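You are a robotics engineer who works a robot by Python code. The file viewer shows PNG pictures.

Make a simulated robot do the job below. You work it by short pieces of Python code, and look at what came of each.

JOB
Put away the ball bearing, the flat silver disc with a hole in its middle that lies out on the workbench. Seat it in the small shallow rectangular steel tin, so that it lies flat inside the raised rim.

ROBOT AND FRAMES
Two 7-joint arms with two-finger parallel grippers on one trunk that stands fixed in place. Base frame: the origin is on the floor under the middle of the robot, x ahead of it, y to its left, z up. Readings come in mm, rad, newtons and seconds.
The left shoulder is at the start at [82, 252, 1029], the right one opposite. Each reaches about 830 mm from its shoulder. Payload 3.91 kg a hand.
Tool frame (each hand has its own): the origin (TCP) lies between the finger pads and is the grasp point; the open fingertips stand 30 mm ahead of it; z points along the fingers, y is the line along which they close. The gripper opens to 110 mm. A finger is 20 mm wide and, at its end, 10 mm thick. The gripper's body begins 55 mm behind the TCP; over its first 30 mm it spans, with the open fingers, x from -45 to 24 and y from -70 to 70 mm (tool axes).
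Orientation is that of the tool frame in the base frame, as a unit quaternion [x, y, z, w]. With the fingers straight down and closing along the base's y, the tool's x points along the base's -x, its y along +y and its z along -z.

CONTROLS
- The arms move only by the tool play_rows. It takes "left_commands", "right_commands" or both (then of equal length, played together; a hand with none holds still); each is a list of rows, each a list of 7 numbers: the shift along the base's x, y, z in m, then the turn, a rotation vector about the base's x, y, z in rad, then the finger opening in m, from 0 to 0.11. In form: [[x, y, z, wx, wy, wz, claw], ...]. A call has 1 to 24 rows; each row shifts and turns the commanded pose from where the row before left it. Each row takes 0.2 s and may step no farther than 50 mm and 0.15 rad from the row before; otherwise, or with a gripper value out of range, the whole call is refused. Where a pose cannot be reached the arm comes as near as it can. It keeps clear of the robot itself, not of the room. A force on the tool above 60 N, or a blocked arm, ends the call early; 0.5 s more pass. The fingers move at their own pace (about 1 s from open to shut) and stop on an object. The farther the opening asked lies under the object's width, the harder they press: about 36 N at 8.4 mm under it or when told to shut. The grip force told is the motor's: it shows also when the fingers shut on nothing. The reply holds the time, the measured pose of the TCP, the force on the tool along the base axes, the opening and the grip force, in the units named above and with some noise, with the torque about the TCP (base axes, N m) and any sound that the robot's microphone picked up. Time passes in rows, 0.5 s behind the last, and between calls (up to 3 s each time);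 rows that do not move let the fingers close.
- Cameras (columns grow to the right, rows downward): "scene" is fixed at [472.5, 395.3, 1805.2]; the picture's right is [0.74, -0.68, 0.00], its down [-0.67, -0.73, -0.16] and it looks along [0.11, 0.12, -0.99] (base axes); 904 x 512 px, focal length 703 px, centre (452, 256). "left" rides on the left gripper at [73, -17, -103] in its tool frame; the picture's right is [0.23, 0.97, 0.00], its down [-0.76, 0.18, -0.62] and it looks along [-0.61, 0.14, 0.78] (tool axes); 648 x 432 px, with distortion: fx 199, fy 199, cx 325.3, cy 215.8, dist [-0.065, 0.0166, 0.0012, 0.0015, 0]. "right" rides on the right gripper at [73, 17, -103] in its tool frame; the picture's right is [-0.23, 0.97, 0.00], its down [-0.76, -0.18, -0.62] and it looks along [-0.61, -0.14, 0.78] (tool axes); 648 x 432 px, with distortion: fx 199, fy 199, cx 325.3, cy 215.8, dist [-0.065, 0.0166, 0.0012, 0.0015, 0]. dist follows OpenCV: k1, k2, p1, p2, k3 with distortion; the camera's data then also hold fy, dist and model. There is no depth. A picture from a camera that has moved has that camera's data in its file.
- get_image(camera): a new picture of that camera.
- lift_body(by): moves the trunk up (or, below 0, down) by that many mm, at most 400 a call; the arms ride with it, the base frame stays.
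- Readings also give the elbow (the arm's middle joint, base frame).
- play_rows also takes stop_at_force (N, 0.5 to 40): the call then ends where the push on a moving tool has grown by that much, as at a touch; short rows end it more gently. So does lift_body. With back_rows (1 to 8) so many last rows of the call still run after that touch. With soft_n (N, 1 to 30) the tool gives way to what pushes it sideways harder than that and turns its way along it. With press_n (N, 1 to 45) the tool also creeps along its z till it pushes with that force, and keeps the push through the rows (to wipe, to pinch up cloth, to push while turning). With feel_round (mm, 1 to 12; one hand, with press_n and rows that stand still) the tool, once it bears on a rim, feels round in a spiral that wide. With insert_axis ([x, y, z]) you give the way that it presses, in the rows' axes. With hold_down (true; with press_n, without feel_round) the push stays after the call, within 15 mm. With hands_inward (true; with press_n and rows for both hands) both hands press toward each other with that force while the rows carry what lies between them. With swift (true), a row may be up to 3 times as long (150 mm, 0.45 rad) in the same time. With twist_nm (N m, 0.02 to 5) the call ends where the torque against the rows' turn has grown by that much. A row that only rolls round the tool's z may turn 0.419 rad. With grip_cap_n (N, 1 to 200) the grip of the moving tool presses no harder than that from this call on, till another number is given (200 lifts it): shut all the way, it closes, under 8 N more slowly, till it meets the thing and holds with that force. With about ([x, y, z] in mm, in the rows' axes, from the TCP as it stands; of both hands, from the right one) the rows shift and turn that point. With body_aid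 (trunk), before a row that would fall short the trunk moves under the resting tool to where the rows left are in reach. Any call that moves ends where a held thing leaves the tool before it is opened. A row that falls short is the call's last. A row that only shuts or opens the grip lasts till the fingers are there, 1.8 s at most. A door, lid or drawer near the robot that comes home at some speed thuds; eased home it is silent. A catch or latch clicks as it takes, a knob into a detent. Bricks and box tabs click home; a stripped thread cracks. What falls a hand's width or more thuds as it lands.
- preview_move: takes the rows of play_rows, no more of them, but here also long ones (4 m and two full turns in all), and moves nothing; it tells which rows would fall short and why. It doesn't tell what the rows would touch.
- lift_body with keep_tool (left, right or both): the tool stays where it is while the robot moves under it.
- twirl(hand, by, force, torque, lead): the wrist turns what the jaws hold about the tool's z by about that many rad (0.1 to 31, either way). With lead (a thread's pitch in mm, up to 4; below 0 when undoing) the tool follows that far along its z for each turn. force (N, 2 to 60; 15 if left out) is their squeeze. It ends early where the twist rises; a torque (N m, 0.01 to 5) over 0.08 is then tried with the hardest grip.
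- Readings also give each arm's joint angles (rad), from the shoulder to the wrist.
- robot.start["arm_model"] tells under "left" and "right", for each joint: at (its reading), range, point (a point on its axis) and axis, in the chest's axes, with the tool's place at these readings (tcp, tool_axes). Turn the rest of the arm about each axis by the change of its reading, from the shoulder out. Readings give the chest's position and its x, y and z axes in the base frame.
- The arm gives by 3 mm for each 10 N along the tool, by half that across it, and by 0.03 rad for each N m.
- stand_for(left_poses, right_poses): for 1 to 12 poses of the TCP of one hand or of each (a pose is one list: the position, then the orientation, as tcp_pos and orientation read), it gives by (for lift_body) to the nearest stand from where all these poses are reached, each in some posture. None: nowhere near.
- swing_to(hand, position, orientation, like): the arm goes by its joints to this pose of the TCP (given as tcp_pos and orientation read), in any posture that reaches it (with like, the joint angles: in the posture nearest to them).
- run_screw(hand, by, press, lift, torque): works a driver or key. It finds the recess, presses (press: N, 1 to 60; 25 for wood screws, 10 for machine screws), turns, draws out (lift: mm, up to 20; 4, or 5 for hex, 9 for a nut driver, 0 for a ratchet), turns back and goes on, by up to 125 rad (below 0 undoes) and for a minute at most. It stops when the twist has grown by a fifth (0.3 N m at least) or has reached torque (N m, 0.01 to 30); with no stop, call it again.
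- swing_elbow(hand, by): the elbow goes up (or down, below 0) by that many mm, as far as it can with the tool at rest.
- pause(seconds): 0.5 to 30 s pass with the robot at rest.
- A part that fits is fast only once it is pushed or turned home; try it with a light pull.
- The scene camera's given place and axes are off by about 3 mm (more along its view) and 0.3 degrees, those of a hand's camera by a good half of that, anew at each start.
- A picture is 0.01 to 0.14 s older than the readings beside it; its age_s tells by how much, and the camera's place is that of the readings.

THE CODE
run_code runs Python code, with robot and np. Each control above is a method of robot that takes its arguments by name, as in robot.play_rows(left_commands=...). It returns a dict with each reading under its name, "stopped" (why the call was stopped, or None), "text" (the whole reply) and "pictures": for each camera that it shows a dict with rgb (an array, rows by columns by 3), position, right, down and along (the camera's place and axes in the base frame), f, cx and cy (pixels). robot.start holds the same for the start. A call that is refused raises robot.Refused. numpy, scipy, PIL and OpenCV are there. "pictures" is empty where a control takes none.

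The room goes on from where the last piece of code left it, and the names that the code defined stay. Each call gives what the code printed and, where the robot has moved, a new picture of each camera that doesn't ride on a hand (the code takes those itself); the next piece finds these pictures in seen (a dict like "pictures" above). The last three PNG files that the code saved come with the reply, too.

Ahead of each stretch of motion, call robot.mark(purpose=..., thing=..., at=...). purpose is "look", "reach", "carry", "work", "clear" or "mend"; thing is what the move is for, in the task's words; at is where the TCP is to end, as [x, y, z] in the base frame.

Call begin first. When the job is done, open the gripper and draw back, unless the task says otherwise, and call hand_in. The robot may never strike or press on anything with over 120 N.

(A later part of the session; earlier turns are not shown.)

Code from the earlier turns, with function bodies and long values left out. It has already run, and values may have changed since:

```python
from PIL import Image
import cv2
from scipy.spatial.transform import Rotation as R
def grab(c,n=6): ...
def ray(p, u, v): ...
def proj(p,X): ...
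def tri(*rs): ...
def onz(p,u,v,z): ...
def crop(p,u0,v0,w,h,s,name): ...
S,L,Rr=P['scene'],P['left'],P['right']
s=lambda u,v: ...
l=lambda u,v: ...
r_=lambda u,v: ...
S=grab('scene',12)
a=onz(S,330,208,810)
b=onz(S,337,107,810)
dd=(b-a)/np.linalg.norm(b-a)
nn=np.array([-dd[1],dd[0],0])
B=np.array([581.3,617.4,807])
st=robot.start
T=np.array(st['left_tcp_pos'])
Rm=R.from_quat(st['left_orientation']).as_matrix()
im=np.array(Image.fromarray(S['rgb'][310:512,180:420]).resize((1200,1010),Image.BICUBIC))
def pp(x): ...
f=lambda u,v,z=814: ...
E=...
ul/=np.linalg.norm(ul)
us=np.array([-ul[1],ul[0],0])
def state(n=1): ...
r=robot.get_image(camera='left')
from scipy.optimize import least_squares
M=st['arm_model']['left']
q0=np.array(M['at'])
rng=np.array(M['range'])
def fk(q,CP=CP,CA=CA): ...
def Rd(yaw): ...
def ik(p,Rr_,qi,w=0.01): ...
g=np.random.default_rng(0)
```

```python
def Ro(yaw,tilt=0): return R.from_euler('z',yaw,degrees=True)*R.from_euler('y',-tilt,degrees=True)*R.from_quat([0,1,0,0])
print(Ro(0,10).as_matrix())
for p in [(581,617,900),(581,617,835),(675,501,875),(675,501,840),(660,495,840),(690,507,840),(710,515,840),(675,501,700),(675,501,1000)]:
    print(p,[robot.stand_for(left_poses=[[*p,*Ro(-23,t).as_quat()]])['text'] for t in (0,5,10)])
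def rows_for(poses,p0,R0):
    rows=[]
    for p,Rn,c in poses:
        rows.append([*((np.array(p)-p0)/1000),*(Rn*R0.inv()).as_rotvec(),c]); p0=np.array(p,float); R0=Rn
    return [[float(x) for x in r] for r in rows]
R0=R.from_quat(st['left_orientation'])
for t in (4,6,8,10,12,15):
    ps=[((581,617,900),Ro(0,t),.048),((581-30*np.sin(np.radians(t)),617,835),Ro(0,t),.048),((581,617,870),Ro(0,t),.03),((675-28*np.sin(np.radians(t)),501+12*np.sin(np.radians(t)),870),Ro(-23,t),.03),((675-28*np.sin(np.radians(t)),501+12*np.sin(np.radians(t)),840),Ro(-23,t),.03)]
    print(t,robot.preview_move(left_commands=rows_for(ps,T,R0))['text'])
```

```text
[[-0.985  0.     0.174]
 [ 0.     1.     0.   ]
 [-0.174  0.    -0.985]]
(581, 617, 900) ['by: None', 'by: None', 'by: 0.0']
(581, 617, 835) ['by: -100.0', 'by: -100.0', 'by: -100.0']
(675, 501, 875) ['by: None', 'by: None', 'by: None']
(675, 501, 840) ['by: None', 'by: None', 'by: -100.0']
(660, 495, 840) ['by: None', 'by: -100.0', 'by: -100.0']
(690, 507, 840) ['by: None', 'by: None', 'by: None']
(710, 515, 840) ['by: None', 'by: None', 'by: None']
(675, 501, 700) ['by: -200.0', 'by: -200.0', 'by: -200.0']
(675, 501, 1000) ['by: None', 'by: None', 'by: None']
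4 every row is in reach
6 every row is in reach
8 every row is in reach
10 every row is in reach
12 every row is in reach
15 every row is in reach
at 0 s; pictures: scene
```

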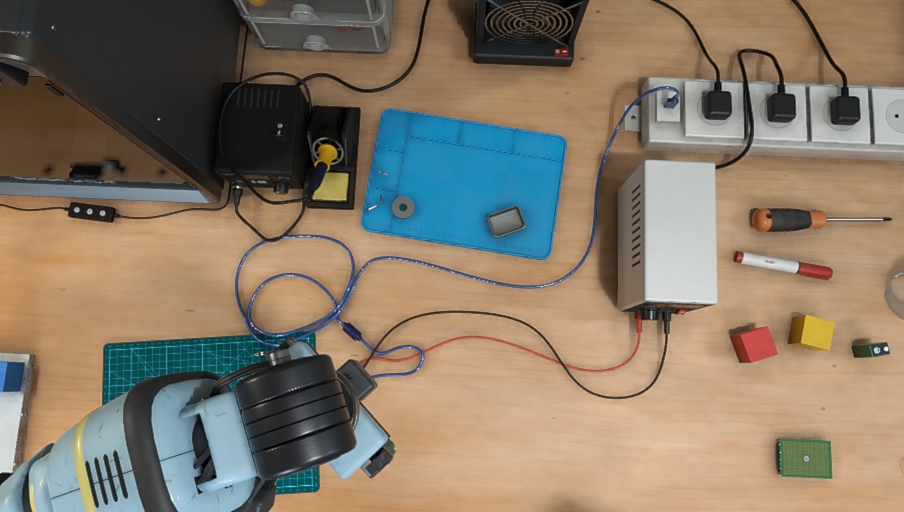

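```python
def best_margin(p,Rr_,qi):
    from scipy.optimize import minimize
    def eq(z):
        x,m,_=fk(z[:7]); return np.r_[(x-p)/200,R.from_matrix(m@Rr_.as_matrix().T).as_rotvec()]
    s=minimize(lambda z:-z[7],np.r_[qi,0],constraints=[dict(type='eq',fun=eq),dict(type='ineq',fun=lambda z:np.r_[z[:7]-rng[:,0]-z[7],rng[:,1]-z[:7]-z[7]])],method='SLSQP',options=dict(maxiter=100))
    return s.x,np.abs(eq(s.x)).max()
qi=np.array([-.75,2.35,1.0,.7,2.,-1.4,-.5])
for t in (0,3,4,6,8,10,12):
    for ztip in (812,840):
        Rn=Ro(-23,t); p=np.array([676,501,ztip])-Rn.apply([0,0,30])
        z,e=best_margin(p,Rn,qi); print(t,ztip,z.round(2),round(e,4))
for t in (6,8,10):
  for ex in (0,5,10,15,20,30):
    tip=lambda p,y:(np.array(p)-Ro(y,t).apply([0,0,30]),Ro(y,t),.04)
    ps=[tip((581,617,870),0),tip((581,617,805),0),tip((581,617,840),0),tip((676+ex,501,840),-23),tip((676+ex,501,812),-23)]
    print(t,ex,robot.preview_move(left_commands=rows_for(ps,T,R0))['text'][:150])
```

```text
0 812 [-9.300e-01  2.660e+00  1.140e+00  1.900e-01  1.980e+00 -1.540e+00 -7.200e-01 -1.497e+13] 0.0093
0 840 [-9.500e-01  2.660e+00  1.880e+00  1.800e-01  1.260e+00 -1.640e+00 -7.100e-01 -4.714e+13] 0.0126
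3 812 [-0.97  2.5   1.57  0.47  1.6  -1.53 -0.57  0.06] 0.0
3 840 [-0.92  2.51  1.57  0.46  1.59 -1.58 -0.57  0.05] 0.0
4 812 [-0.97  2.47  1.57  0.53  1.61 -1.51 -0.54  0.09] 0.0
4 840 [-0.92  2.48  1.57  0.51  1.6  -1.56 -0.55  0.09] 0.0
6 812 [-0.97  2.42  1.57  0.61  1.62 -1.48 -0.51  0.14] 0.0
6 840 [-0.92  2.43  1.57  0.6   1.62 -1.53 -0.51  0.14] 0.0
8 812 [-0.97  2.38  1.55  0.68  1.65 -1.44 -0.48  0.18] 0.0
8 840 [-0.92  2.39  1.57  0.67  1.63 -1.5  -0.48  0.18] 0.0
10 812 [-0.93  2.34  1.45  0.74  1.73 -1.38 -0.47  0.22] 0.0
10 840 [-0.93  2.35  1.57  0.74  1.65 -1.46 -0.46  0.22] 0.0
12 812 [-0.9   2.31  1.38  0.8   1.8  -1.32 -0.46  0.25] 0.0
12 840 [-0.9   2.31  1.5   0.79  1.71 -1.41 -0.45  0.25] 0.0
6 0 every row is in reach
6 5 every row is in reach
6 10 every row is in reach
6 15 left hand would fall short: row 4 (row 4: joint 2 at its end (1 is at the shoulder); short by 5.0 mm and 0.017 rad; another posture of the arm reaches
6 20 left hand would fall short: row 4, 5 (row 4: joint 2 at its end (1 is at the shoulder); short by 16.0 mm and 0.035 rad; the last pose is in reach with
6 30 left hand would fall short: row 4, 5 (row 4: joint 2 at its end (1 is at the shoulder); short by 32.0 mm and 0.07 rad; the last pose is in reach with 
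8 0 every row is in reach
8 5 every row is in reach
8 10 every row is in reach
8 15 every row is in reach
8 20 every row is in reach
8 30 left hand would fall short: row 4, 5 (row 4: joint 2 at its end (1 is at the shoulder); short by 19.0 mm and 0.052 rad; the last pose is in reach with
10 0 every row is in reach
10 5 every row is in reach
10 10 every row is in reach
10 15 every row is in reach
10 20 every row is in reach
10 30 left hand would fall short: row 4, 5 (row 4: joint 2 at its end (1 is at the shoulder); short by 9.0 mm and 0.017 rad; the last pose is in reach with
at 0 s; pictures: scene
```

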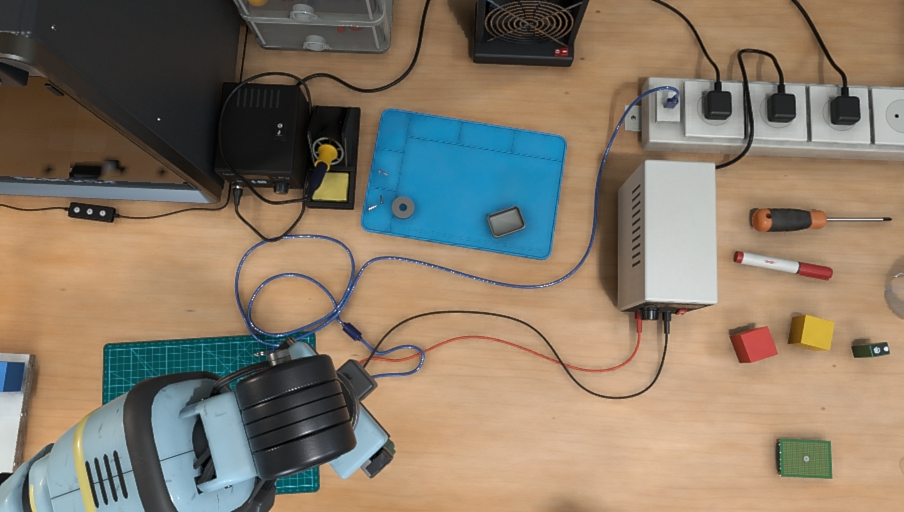

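```python
TILT=7
cur=dict(p=T.copy(),R=R0,c=.11)
LOG=[]
def tcp_of(tip,Rn): return np.array(tip,float)-Rn.apply([0,0,30])
def ease(n):
    s=np.arange(1,n+1)/n; return s*s*(3-2*s)
def play(ps,**kw):
    r=robot.play_rows(left_commands=rows_for(ps,cur['p'],cur['R']),**kw)
    cur.update(p=np.array(ps[-1][0],float),R=ps[-1][1],c=ps[-1][2]); LOG.append(r)
    print('\n'.join(l for l in r['text'].split('\n') if not l.startswith('right')),'\nstopped',r['stopped'])
    print('cmd',cur['p'],'rot err deg',np.degrees((R.from_quat(r['left_orientation'])*cur['R'].inv()).as_rotvec()))
    return r
def line(p,Rn,c,n,via=None):
    rv=(Rn*cur['R'].inv()).as_rotvec(); p0=cur['p']; via=(p0+p)/2 if via is None else np.array(via,float)
    return [((1-s)**2*p0+2*s*(1-s)*via+s*s*p,R.from_rotvec(rv*s)*cur['R'],cur['c']+(c-cur['c'])*s) for s in ease(n)]
L0=grab('left',12); R0p=grab('right',12)
Rg=Ro(4,TILT); p=tcp_of((580,616,858),Rg)
robot.mark(purpose='reach',thing='ball bearing',at=[float(x) for x in p])
r=play(line(p,Rg,.048,14,via=(540,580,1010)))
L1=grab('left',12); r1=r
print({k:v for k,v in L1.items() if k!='rgb'})
crop(L1,0,0,648,432,2,'a.png'); crop(L1,280,110,100,90,12,'b.png')
```

```text
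t: 3.3
left_tcp_pos: [575.9, 616.1, 887.7]
left_orientation: [-0.033, 0.998, 0.002, 0.06]
left_ft_force: [-0.2, 0.2, -0.2]
left_torque: [0.01, 0.0, -0.01]
left_finger_gap: 47.9
left_grip_force: 0.0
left_joint angles: [-0.363, 2.19, 0.497, 0.96, 2.203, -1.236, -0.188]
left_elbow: [265.6, 513.4, 1126.4]
left joints allow a turn about the tool's z of: [2.793, -3.316]
trunk travel left (down, up): [-290.0, 225.0]
chest position: [65.8, -0.9, 1040.8]
chest axes: [[0.8276, 0.0, -0.5613], [0.0, 1.0, 0.0], [0.5613, 0.0, 0.8276]] 
stopped None
cmd [576.353 615.745 887.776] rot err deg [-0.006  0.119 -0.212]
{'position': array([494.5, 591.9, 980.7]), 'right': array([-0.291,  0.956, -0.028]), 'down': array([0.668, 0.224, 0.71 ]), 'along': array([ 0.685,  0.188, -0.704]), 'f': 199.0, 'cx': 325.3, 'cy': 215.8, 'fy': 199.0, 'dist': array([-0.065,  0.017,  0.001,  0.002,  0.   ]), 'model': 'radial', 'age_s': 0.045}
at 3 s; pictures: scene, a.png, b.png
```

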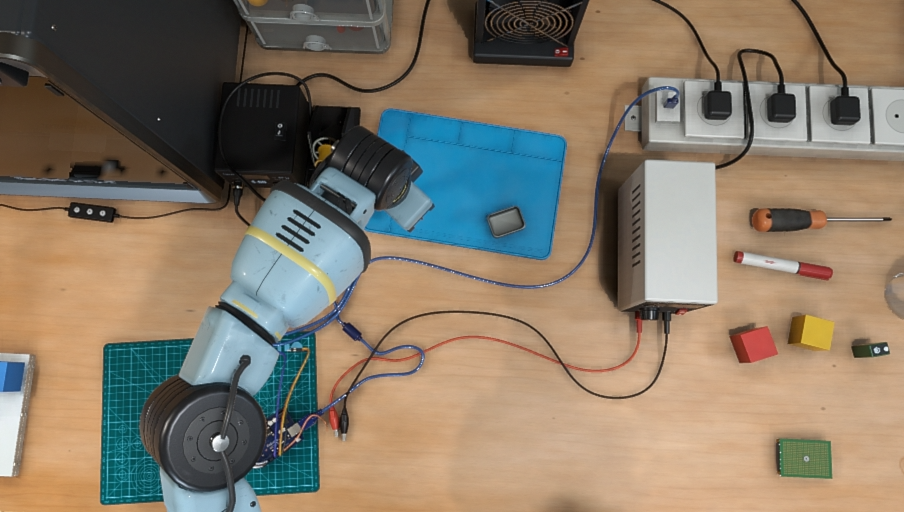

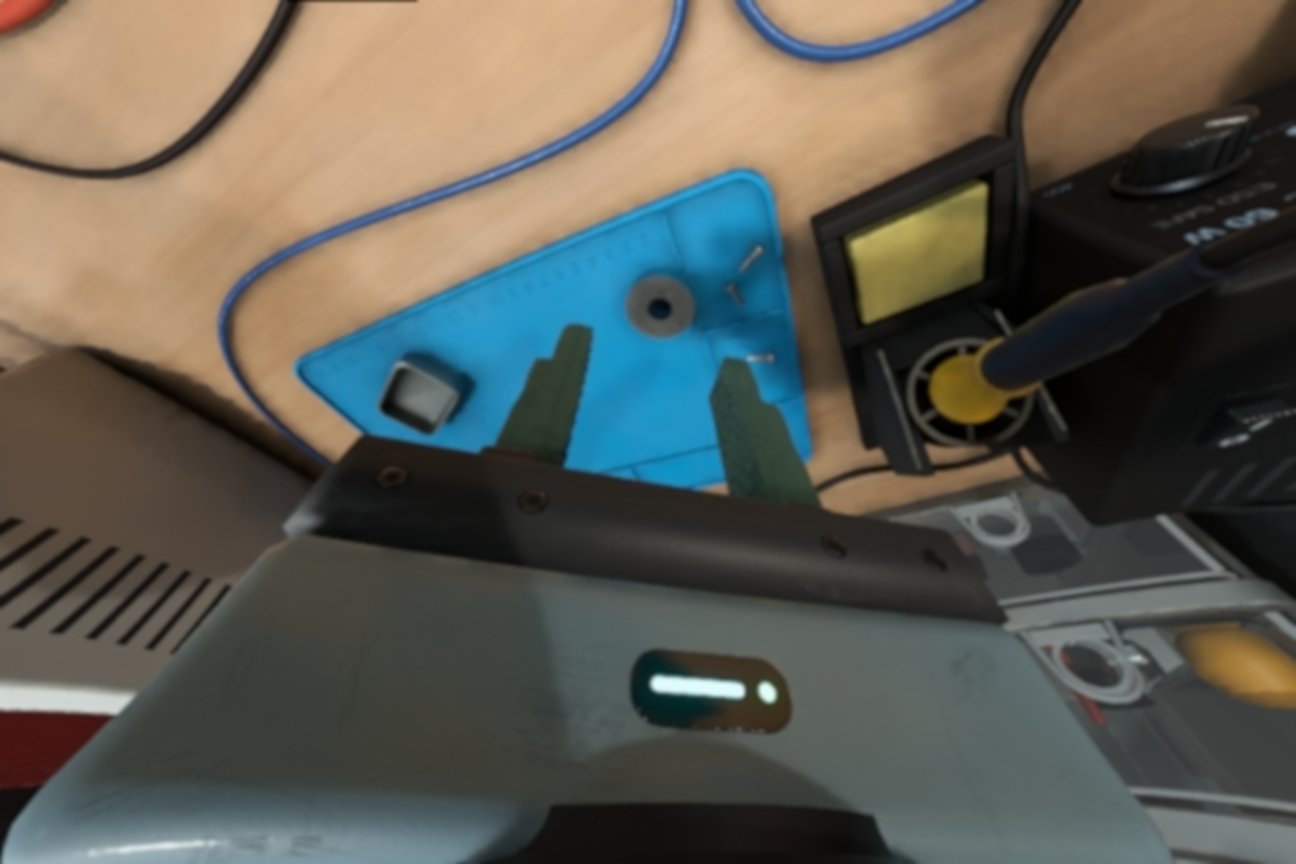

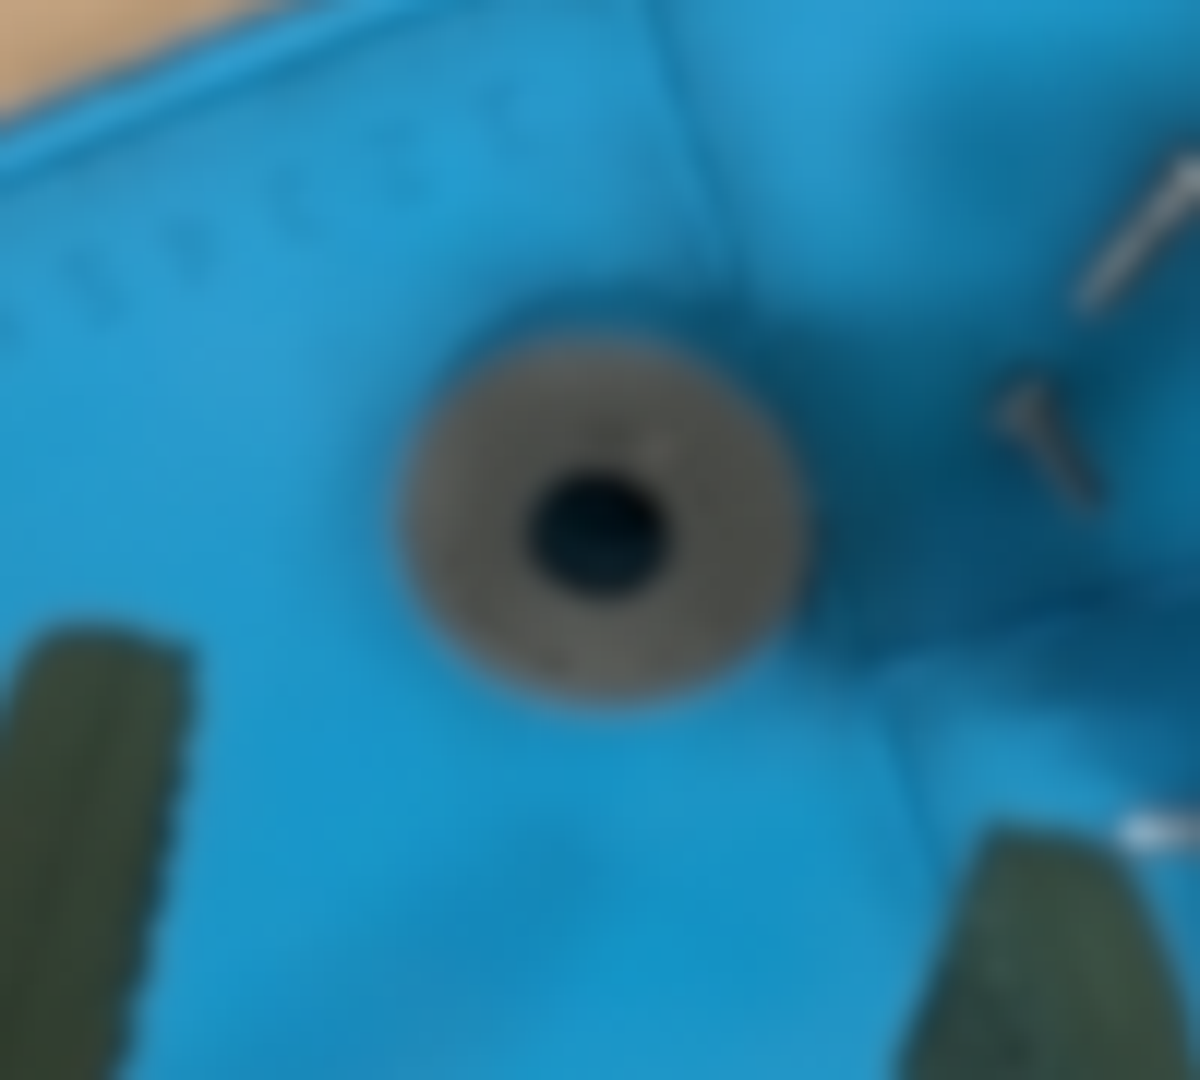

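```python
l1=lambda u,v:ray(L1,280+u/12-.5,110+v/12-.5)
l0=lambda u,v:ray(L0,285+u/10-.5,185+v/10-.5)
sc=lambda u,v:ray(S,380+u/9-.5,180+v/9-.5)
print('hole',tri(l1(600,536),l0(868,289)),tri(l1(600,536),sc(207,246)),tri(l1(600,536),l0(868,289),sc(207,246)))
print('screw',tri(l1(1050,450),l0(1000,255)))
# fingertip corners in the tool frame
def toolcam(p,r):
    Rm=R.from_quat(r['left_orientation']).as_matrix(); t=np.array(r['left_tcp_pos'])
    q=dict(p); q['position']=Rm.T@(p['position']-t)
    for k in ['right','down','along']: q[k]=Rm.T@p[k]
    return q
C0=toolcam(L0,st); C1=toolcam(L1,r1)
for C in (C0,C1): print([C[k] for k in ['position','right','down','along']])
print(proj(C0,[[10,-55,30],[-10,-55,30],[10,55,30],[-10,55,30]]))
print(np.array([[170+746/9,140+135/9],[170+742/9,140+348/9],[370+272/9,170+148/9],[370+187/9,170+315/9]])-.5)
print(proj(C1,[[10,-24,30],[10,24,30],[-10,24,30]]))
print(np.array([[280+198/12,110+645/12],[280+985/12,110+820/12],[709/2,397/2]])-.5)
crop(L1,175,165,75,62,16,'a.png'); crop(L1,305,105,100,110,10,'b.png')
```

```text
hole (array([583.1, 617.5, 807.6]), [0.6, 0.6]) (array([580.1, 617.5, 812.5]), [0.5, 0.5]) (array([580.9, 617.1, 810.9]), [0.2, 1.4, 1.3])
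screw (array([566.7, 648.6, 804.7]), [0.8, 0.8])
[array([  71.535,  -17.557, -103.4  ]), array([0.227, 0.974, 0.001]), array([-0.761,  0.178, -0.624]), array([-0.608,  0.14 ,  0.781])]
[array([  71.082,  -18.767, -102.253]), array([0.229, 0.973, 0.001]), array([-0.761,  0.18 , -0.623]), array([-0.607,  0.142,  0.782])]
[[253.279 154.001]
 [252.891 178.95 ]
 [399.228 185.306]
 [388.519 205.807]]
[[252.389 154.5  ]
 [251.944 178.167]
 [399.722 185.944]
 [390.278 204.5  ]]
[[298.428 163.681]
 [362.768 177.663]
 [354.253 199.52 ]]
[[296.    163.25 ]
 [361.583 177.833]
 [354.    198.   ]]
at 3 s; pictures: a.png, b.png
```

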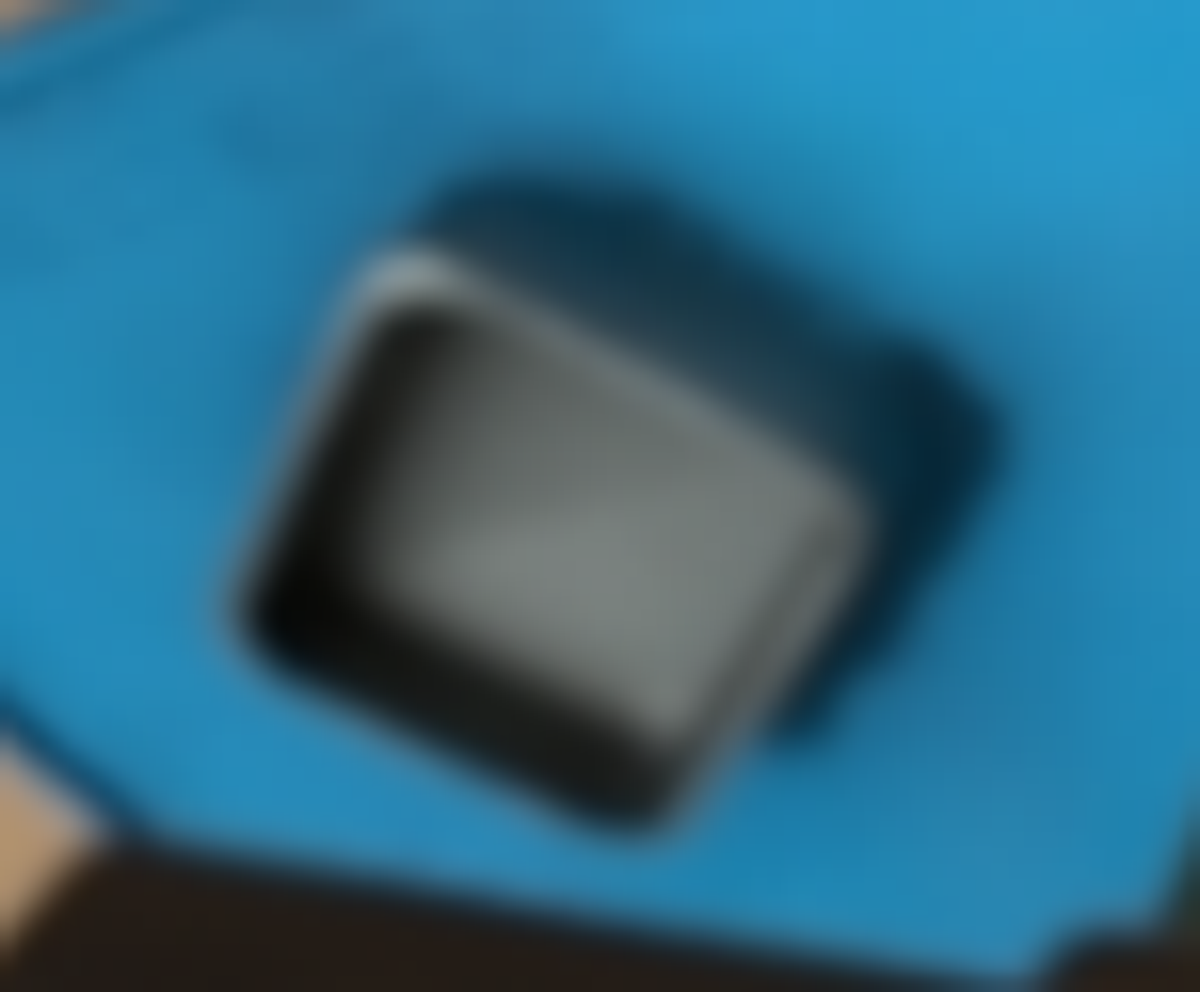

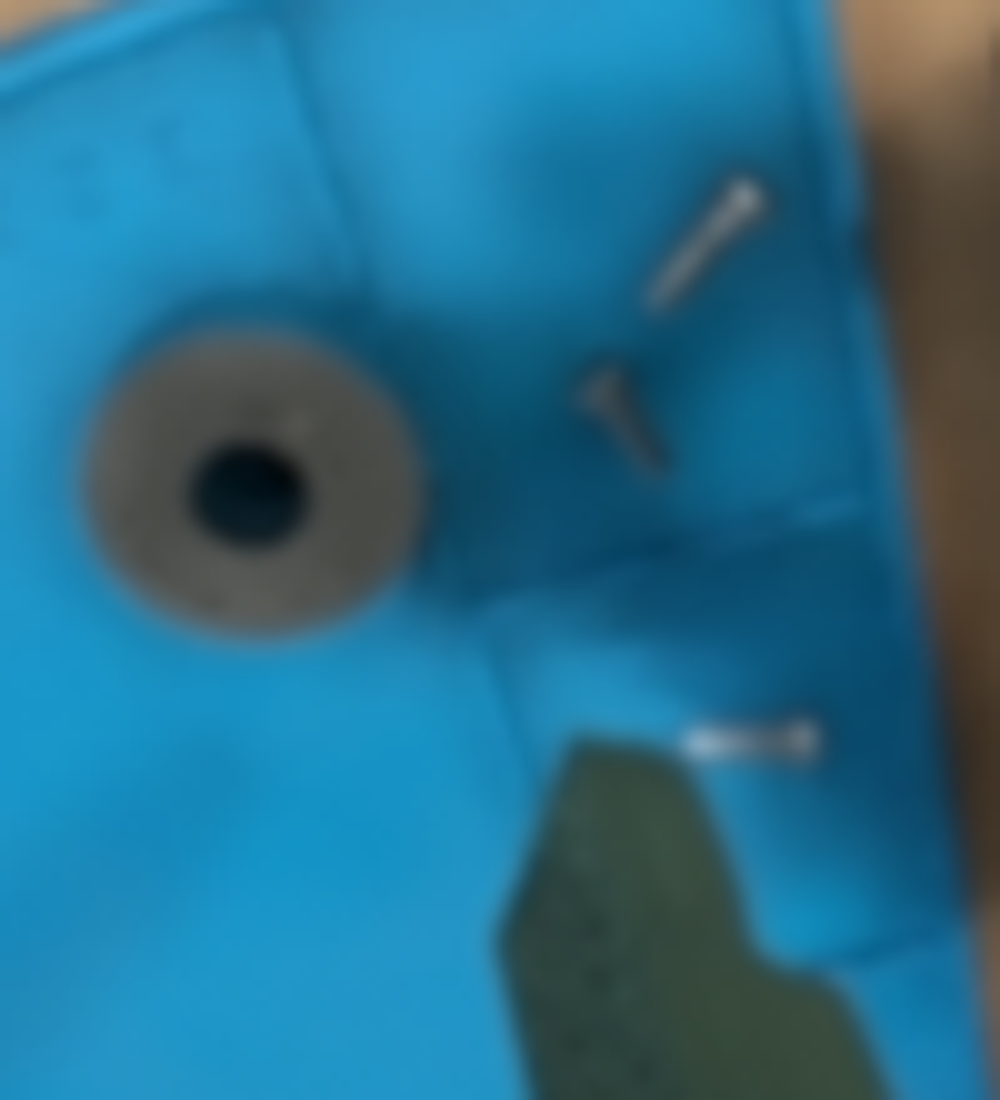

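```python
from scipy.ndimage import map_coordinates, gaussian_filter
ps=[robot.get_image(camera='left')['pictures']['left'] for i in range(8)]
print(np.array([np.r_[q['position'],q['along']*1000] for q in ps]))
def lin(p): return (p['rgb']/255.)**2.2
def samp(img,uv): return map_coordinates(img,[uv[:,1],uv[:,0]],order=3,mode='nearest')
def circ_edge(p,c,r,ch=0,sign=-1,angs=np.arange(0,360,10),w=3,img=None):
    img=lin(p)[...,ch] if img is None else img; out=[]
    for a in np.radians(angs):
        rs=np.arange(r-w,r+w,.05); X=np.array(c)+np.outer(rs,[np.cos(a),np.sin(a),0]); uv=proj(p,X)
        g=sign*np.gradient(samp(img,uv)); wt=np.clip(g-.5*g.max(),0,None); out.append((uv*wt[:,None]).sum(0)/wt.sum())
    return np.array(out)
def fitc(p,uv,z):
    X=np.array([onz(p,u,v,z) for u,v in uv])[:,:2]
    s=least_squares(lambda q:np.linalg.norm(X-q[:2],axis=1)-q[2],[*X.mean(0),10],loss='soft_l1',f_scale=.3); return s.x,s.fun.std()
ED={}
for n,p,c in [('S',S,onz(S,402.5,206.8,808)),('L0',L0,onz(L0,371.3,213.4,808)),('L1',L1,onz(L1,329.5,154,808))]:
    ED[n]=circ_edge(p,c,16,w=4)
    for z in (804,808,812): print(n,z,*fitc(p,ED[n],z))
uv=circ_edge(L1,onz(L1,329.5,154,808),5.5,sign=1); print('hole',fitc(L1,uv,808))
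# profile down the near side
c=np.r_[fitc(L1,ED['L1'],808)[0][:2],808]; d=L1['position']-c; d[2]=0; d/=np.linalg.norm(d)
for h in np.arange(-4,16,1.): 
    uv=proj(L1,c+16*d-[0,0,h]); print(h,[samp(L1['rgb'][...,k].astype(float),uv).round() for k in range(3)])
```

```text
[[ 494.5  591.9  980.7  685.1  188.1 -703.7]
 [ 494.5  591.9  980.7  685.1  188.1 -703.7]
 [ 494.5  591.9  980.7  685.1  188.1 -703.7]
 [ 494.5  591.9  980.7  685.1  188.1 -703.7]
 [ 494.5  591.9  980.7  685.1  188.1 -703.7]
 [ 494.5  591.9  980.7  685.1  188.1 -703.7]
 [ 494.5  591.9  980.7  685.1  188.1 -703.7]
 [ 494.5  591.9  980.7  685.1  188.1 -703.7]]
S 804 [581.2   619.694  16.054] 0.1586017472630819
S 808 [580.766 618.797  15.99 ] 0.15796740342407875
S 812 [580.332 617.901  15.926] 0.15733306875994954
L0 804 [587.111 619.898  15.65 ] 0.3503497191794052
L0 808 [584.336 618.039  15.498] 0.34694364768550423
L0 812 [581.562 616.181  15.346] 0.3435377019734779
L1 804 [584.523 618.235  16.457] 0.25344880872500686
L1 808 [582.485 617.64   16.085] 0.2476620702918676
L1 812 [580.448 617.044  15.713] 0.2418783109375371
hole (array([582.372, 617.644,   6.001]), np.float64(0.10999615825883007))
-4.0 [array([81.]), array([88.]), array([89.])]
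-3.0 [array([79.]), array([90.]), array([93.])]
-2.0 [array([76.]), array([91.]), array([99.])]
-1.0 [array([70.]), array([93.]), array([105.])]
0.0 [array([64.]), array([95.]), array([110.])]
1.0 [array([55.]), array([96.]), array([115.])]
2.0 [array([46.]), array([96.]), array([120.])]
3.0 [array([37.]), array([96.]), array([123.])]
4.0 [array([29.]), array([95.]), array([126.])]
5.0 [array([24.]), array([95.]), array([128.])]
6.0 [array([21.]), array([96.]), array([130.])]
7.0 [array([19.]), array([97.]), array([133.])]
8.0 [array([18.]), array([99.]), array([136.])]
9.0 [array([20.]), array([102.]), array([141.])]
10.0 [array([22.]), array([107.]), array([146.])]
11.0 [array([25.]), array([112.]), array([152.])]
12.0 [array([28.]), array([117.]), array([158.])]
13.0 [array([30.]), array([122.]), array([164.])]
14.0 [array([31.]), array([126.]), array([168.])]
15.0 [array([32.]), array([128.]), array([172.])]
at 3 s; pictures: none, as the robot has not moved
```

```python
def plot(series,name,xr,yr,W=1300,H=420):
    im=np.full((H*len(series),W,3),255,np.uint8)
    for i,(x,ys) in enumerate(series):
        for k in range(int(xr[0]),int(xr[1])+1):
            X=int((k-xr[0])/(xr[1]-xr[0])*W); cv2.line(im,(X,i*H),(X,i*H+H),(170,170,170) if k%5==0 else (230,230,230),1)
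            if k%5==0: cv2.putText(im,str(k),(X+2,i*H+H-4),0,.5,(0,0,0))
        for y,c in zip(ys,[(220,0,0),(0,150,0),(0,0,220)]):
            for a,b in zip(x,y): cv2.circle(im,(int((a-xr[0])/(xr[1]-xr[0])*W),int(i*H+H-(b-yr[0])/(yr[1]-yr[0])*H)),2,c,-1)
    Image.fromarray(im).save(name)
def prof(p,c,yaw):
    ul=np.array([np.cos(np.radians(yaw)),np.sin(np.radians(yaw)),0]); us=np.array([-ul[1],ul[0],0])
    u0,v0=proj(p,c)[0].astype(int); uv=np.array([(u,v) for u in range(u0-45,min(u0+46,p['rgb'].shape[1])) for v in range(v0-45,v0+46)])
    X=np.array([onz(p,u,v,c[2]) for u,v in uv])-c; a,b=X@ul,X@us; col=p['rgb'][uv[:,1],uv[:,0]]
    m=(abs(a)<16); n=(abs(b)<10)
    return [(b[m],col[m].T),(a[n],col[n].T)]
cs=onz(S,482+535/22-.5,200+477/22-.5,811); print(cs)
plot(prof(S,cs,-23.5),'a.png',(-32,32),(0,200))
c1=onz(L1,175+535/16-.5,165+560/16-.5,811); print(c1)
plot(prof(L1,c1,-23.5),'b.png',(-40,32),(0,200))
cr=onz(R0p,505+550/10-.5,110+390/10-.5,811); print(cr)
plot(prof(R0p,cr,-23.5),'c.png',(-40,32),(0,200))
```

```text
[676.299 501.626 811.   ]
[677.477 498.903 811.   ]
[675.318 508.489 811.   ]
at 3 s; pictures: a.png, b.png, c.png
```

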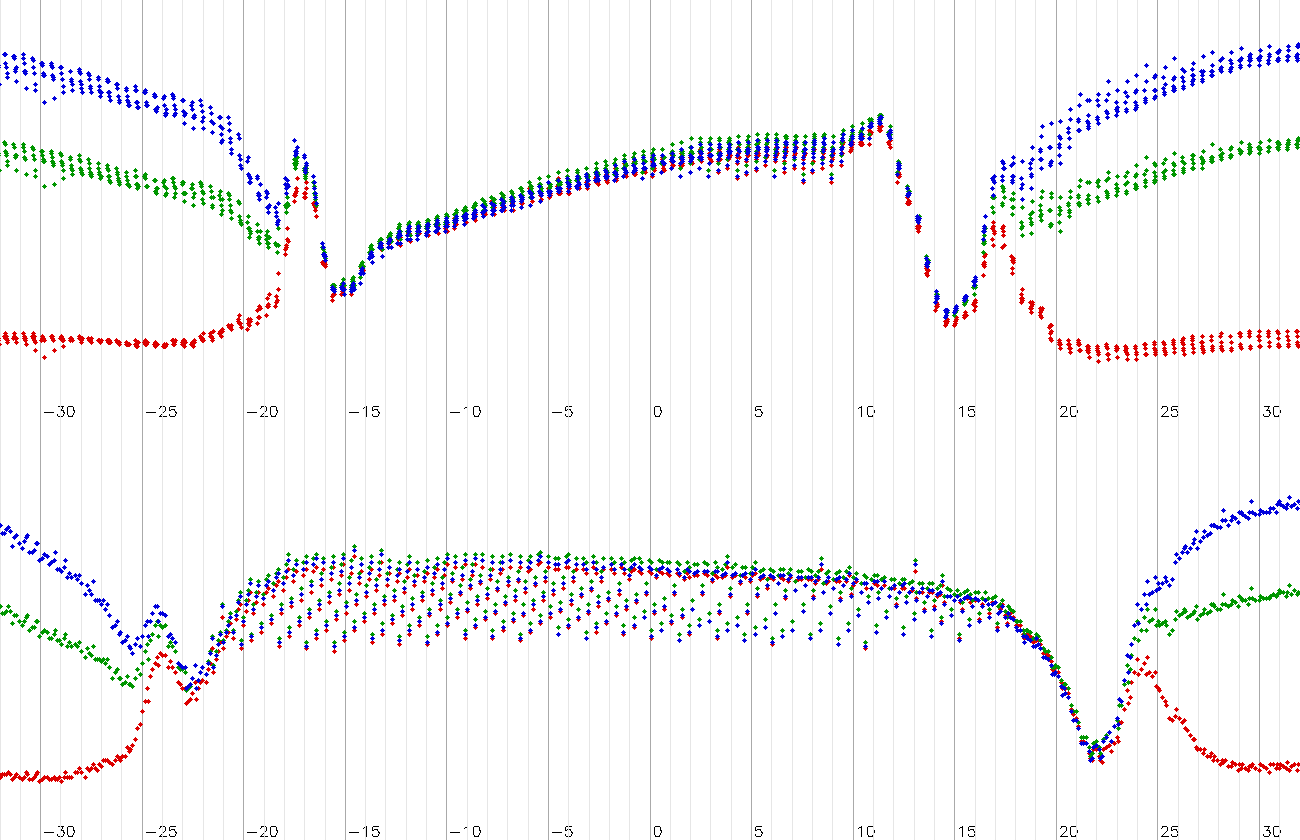

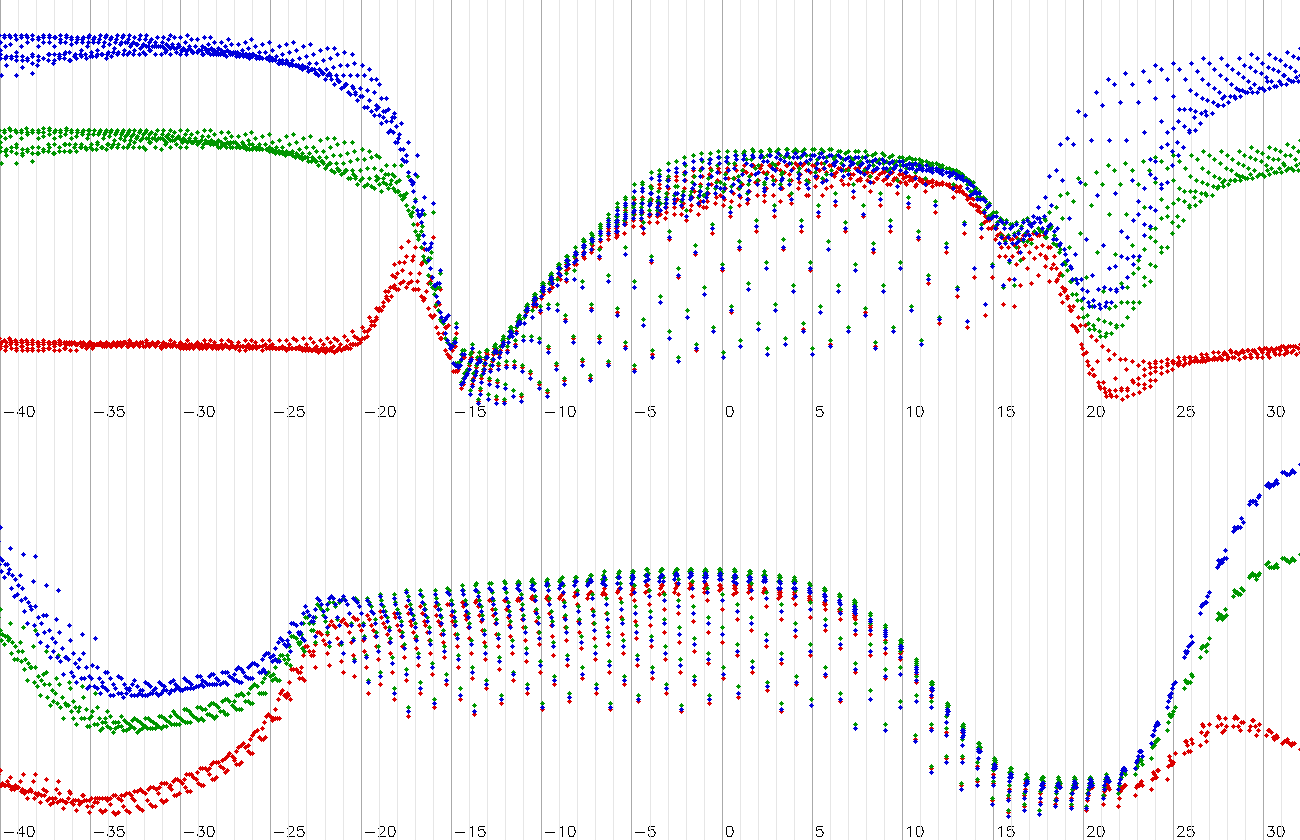

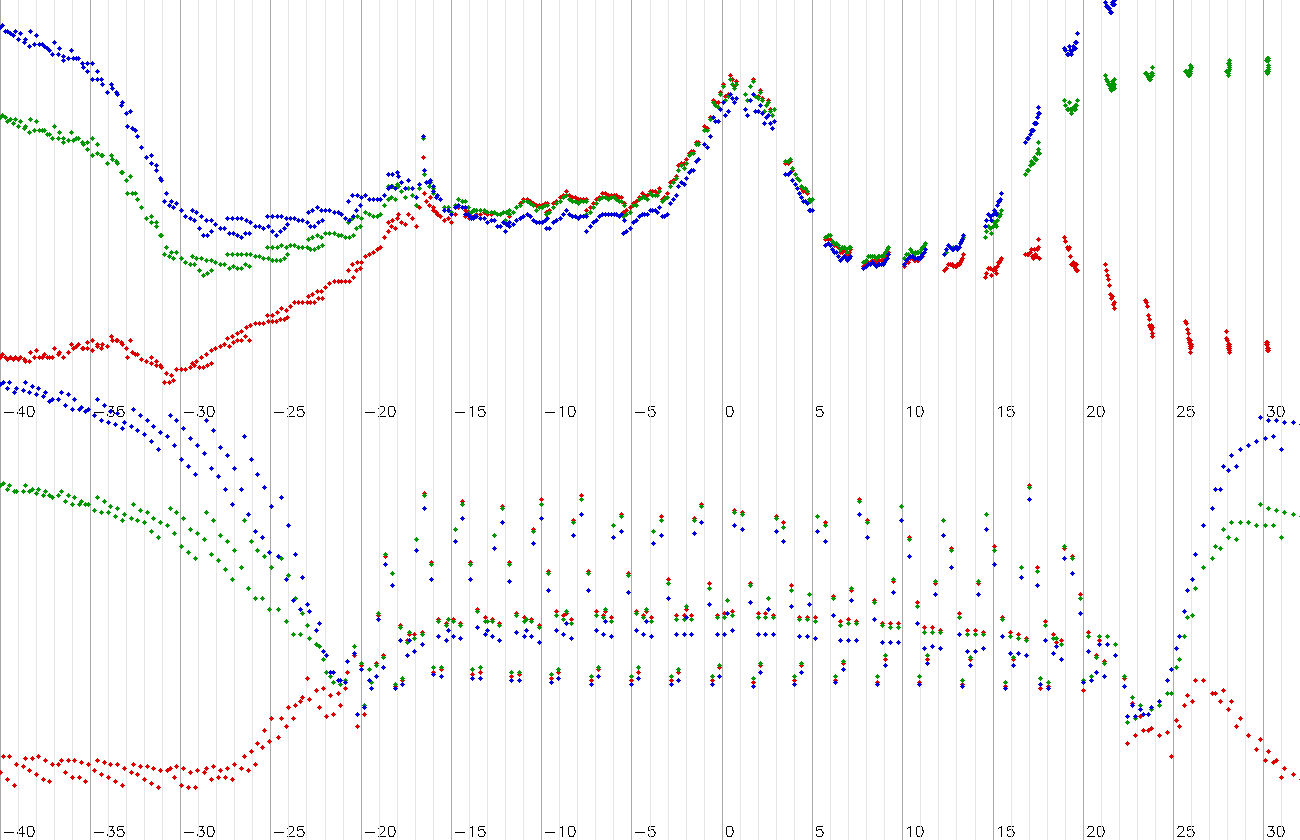

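```python
def camR(p): 
    m=np.array([p['right'],p['down'],p['along']]).T; u,_,vt=np.linalg.svd(m); return u@vt
Rc=R.from_matrix([camR(C0),camR(C1)]).mean().as_matrix()
def mk(pos,Rc_=None,base=L1):
    Rc_=Rc if Rc_ is None else Rc_
    q=dict(base); q.update(position=np.array(pos),right=Rc_[:,0],down=Rc_[:,1],along=Rc_[:,2]); return q
def edge_pts(p,A,Bp,n=10,w=3.5,gam=1.0):
    img=(p['rgb']/255.)**gam; out=[]
    for s in np.linspace(0,1,n):
        X=np.array(A)*(1-s)+np.array(Bp)*s; uv=proj(p,X)[0]; t=proj(p,X+.01*(np.array(Bp)-A))[0]-uv; t/=np.linalg.norm(t); nn=np.array([-t[1],t[0]])
        k=np.arange(-w,w,.05); U=uv+np.outer(k,nn)
        g=np.sqrt(sum(np.gradient(samp(img[...,c],U))**2 for c in range(3))); wt=np.clip(g-.6*g.max(),0,None); out.append((U*wt[:,None]).sum(0)/wt.sum())
    return np.array(out)
ims=[]
for p,gap,(u0,v0),sg in [(L0,55,(215,140),-1),(L0,55,(375,170),1),(L1,24,(265,150),-1),(L1,24,(340,165),1)]:
    im=np.array(Image.fromarray(p['rgb'][v0:v0+60,u0:u0+55]).resize((550,600),Image.BICUBIC)); C=mk([72.3,-17.3,-103],base=p)
    pts=[(10,sg*gap,0),(10,sg*gap,30),(-10,sg*gap,30),(-10,sg*gap,0)]
    for pl in (pts,[(10,sg*gap,30),(10,sg*(gap+10),30),(10,sg*(gap+10),15)]):
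        uv=((proj(C,np.array(pl,float))+.5-[u0,v0])*10).round().astype(np.int32); cv2.polylines(im,[uv],False,(255,0,0),1)
    ims.append(im)
Image.fromarray(np.vstack([np.hstack(ims[:2]),np.hstack(ims[2:])])).save('a.png')
X=np.array([[10,-55,30],[-10,-55,30],[10,55,30],[-10,55,30],[10,-24,30],[10,24,30],[-10,24,30]],float)
U=np.array([[252.389,154.5],[251.944,178.167],[399.722,185.944],[390.278,204.5],[296,163.25],[361.583,177.833],[354,198]])
def f(q):
    Y=X.copy(); Y[:,0]*=q[3]/10; Y[:,1]+=np.sign(Y[:,1])*q[4]; return (proj(mk(q[:3]),Y)-U).ravel()
s=least_squares(f,[73,-17,-103,10,0]); print(s.x,s.fun)
```

```text
[  71.119  -17.678 -103.266    9.253    0.644] [-0.115 -0.099  0.001 -0.577  0.035  0.2   -0.523  0.628  0.197  0.238  0.269 -0.183  0.079 -0.163]
at 3 s; pictures: a.png
```

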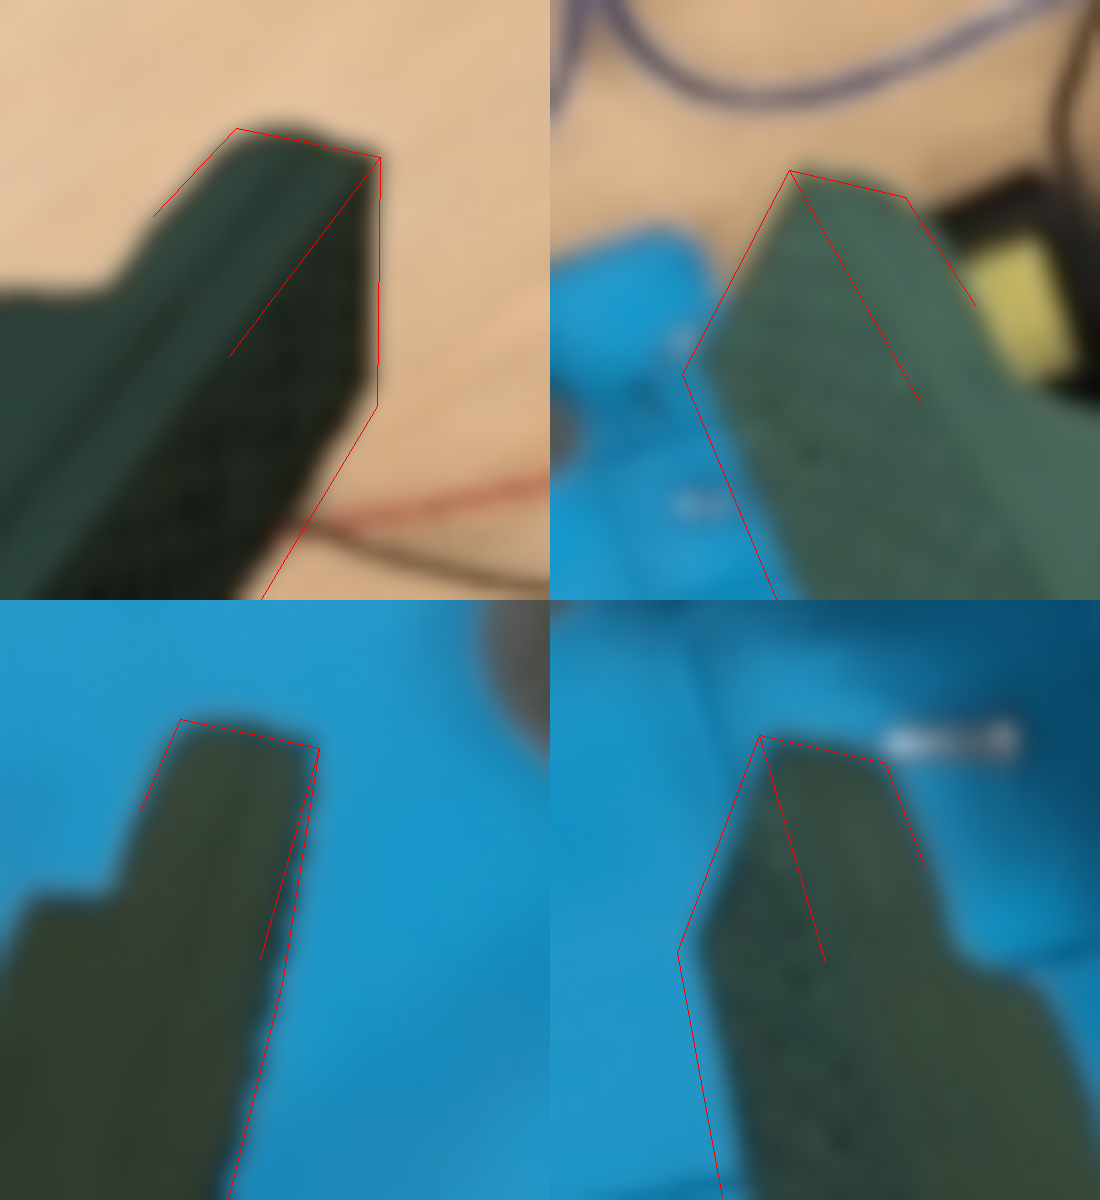

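```python
CT=s.x[:3].copy()
def tool_from_cam(p):
    Rt=camR(p)@Rc.T; t=p['position']-Rt@CT; return t,Rt
def tip_of(p):
    t,Rt=tool_from_cam(p); return t+Rt@[0,0,30]
print(tip_of(L1))
d=np.array([581.7,617.4,805.3])-tip_of(L1); p=cur['p']+d; print(d)
robot.mark(purpose='reach',thing='ball bearing',at=[float(x) for x in p])
r2=play(line(p,Rg,.042,7))
L2=grab('left',12); print(tip_of(L2))
crop(L2,0,0,648,432,2,'a.png'); crop(L2,280,140,100,90,12,'b.png')
```

```text
[579.602 615.384 856.86 ]
[  2.098   2.016 -51.56 ]
t: 5.0
left_tcp_pos: [578.5, 616.1, 836.9]
left_orientation: [-0.035, 0.998, 0.002, 0.059]
left_ft_force: [-0.2, -0.2, -0.2]
left_torque: [0.0, 0.04, 0.01]
left_finger_gap: 42.0
left_grip_force: 0.0
left_joint angles: [-0.478, 2.183, 0.518, 0.949, 2.218, -1.145, -0.201]
left_elbow: [275.3, 514.3, 1102.6]
left joints allow a turn about the tool's z of: [2.793, -3.316]
trunk travel left (down, up): [-290.0, 225.0]
chest position: [65.9, -0.9, 1040.8]
chest axes: [[0.8276, 0.0, -0.5614], [0.0, 1.0, 0.0], [0.5614, 0.0, 0.8276]] 
stopped None
cmd [578.451 617.761 836.216] rot err deg [-0.024  0.233  0.017]
[581.101 618.174 809.058]
at 5 s; pictures: scene, a.png, b.png
```

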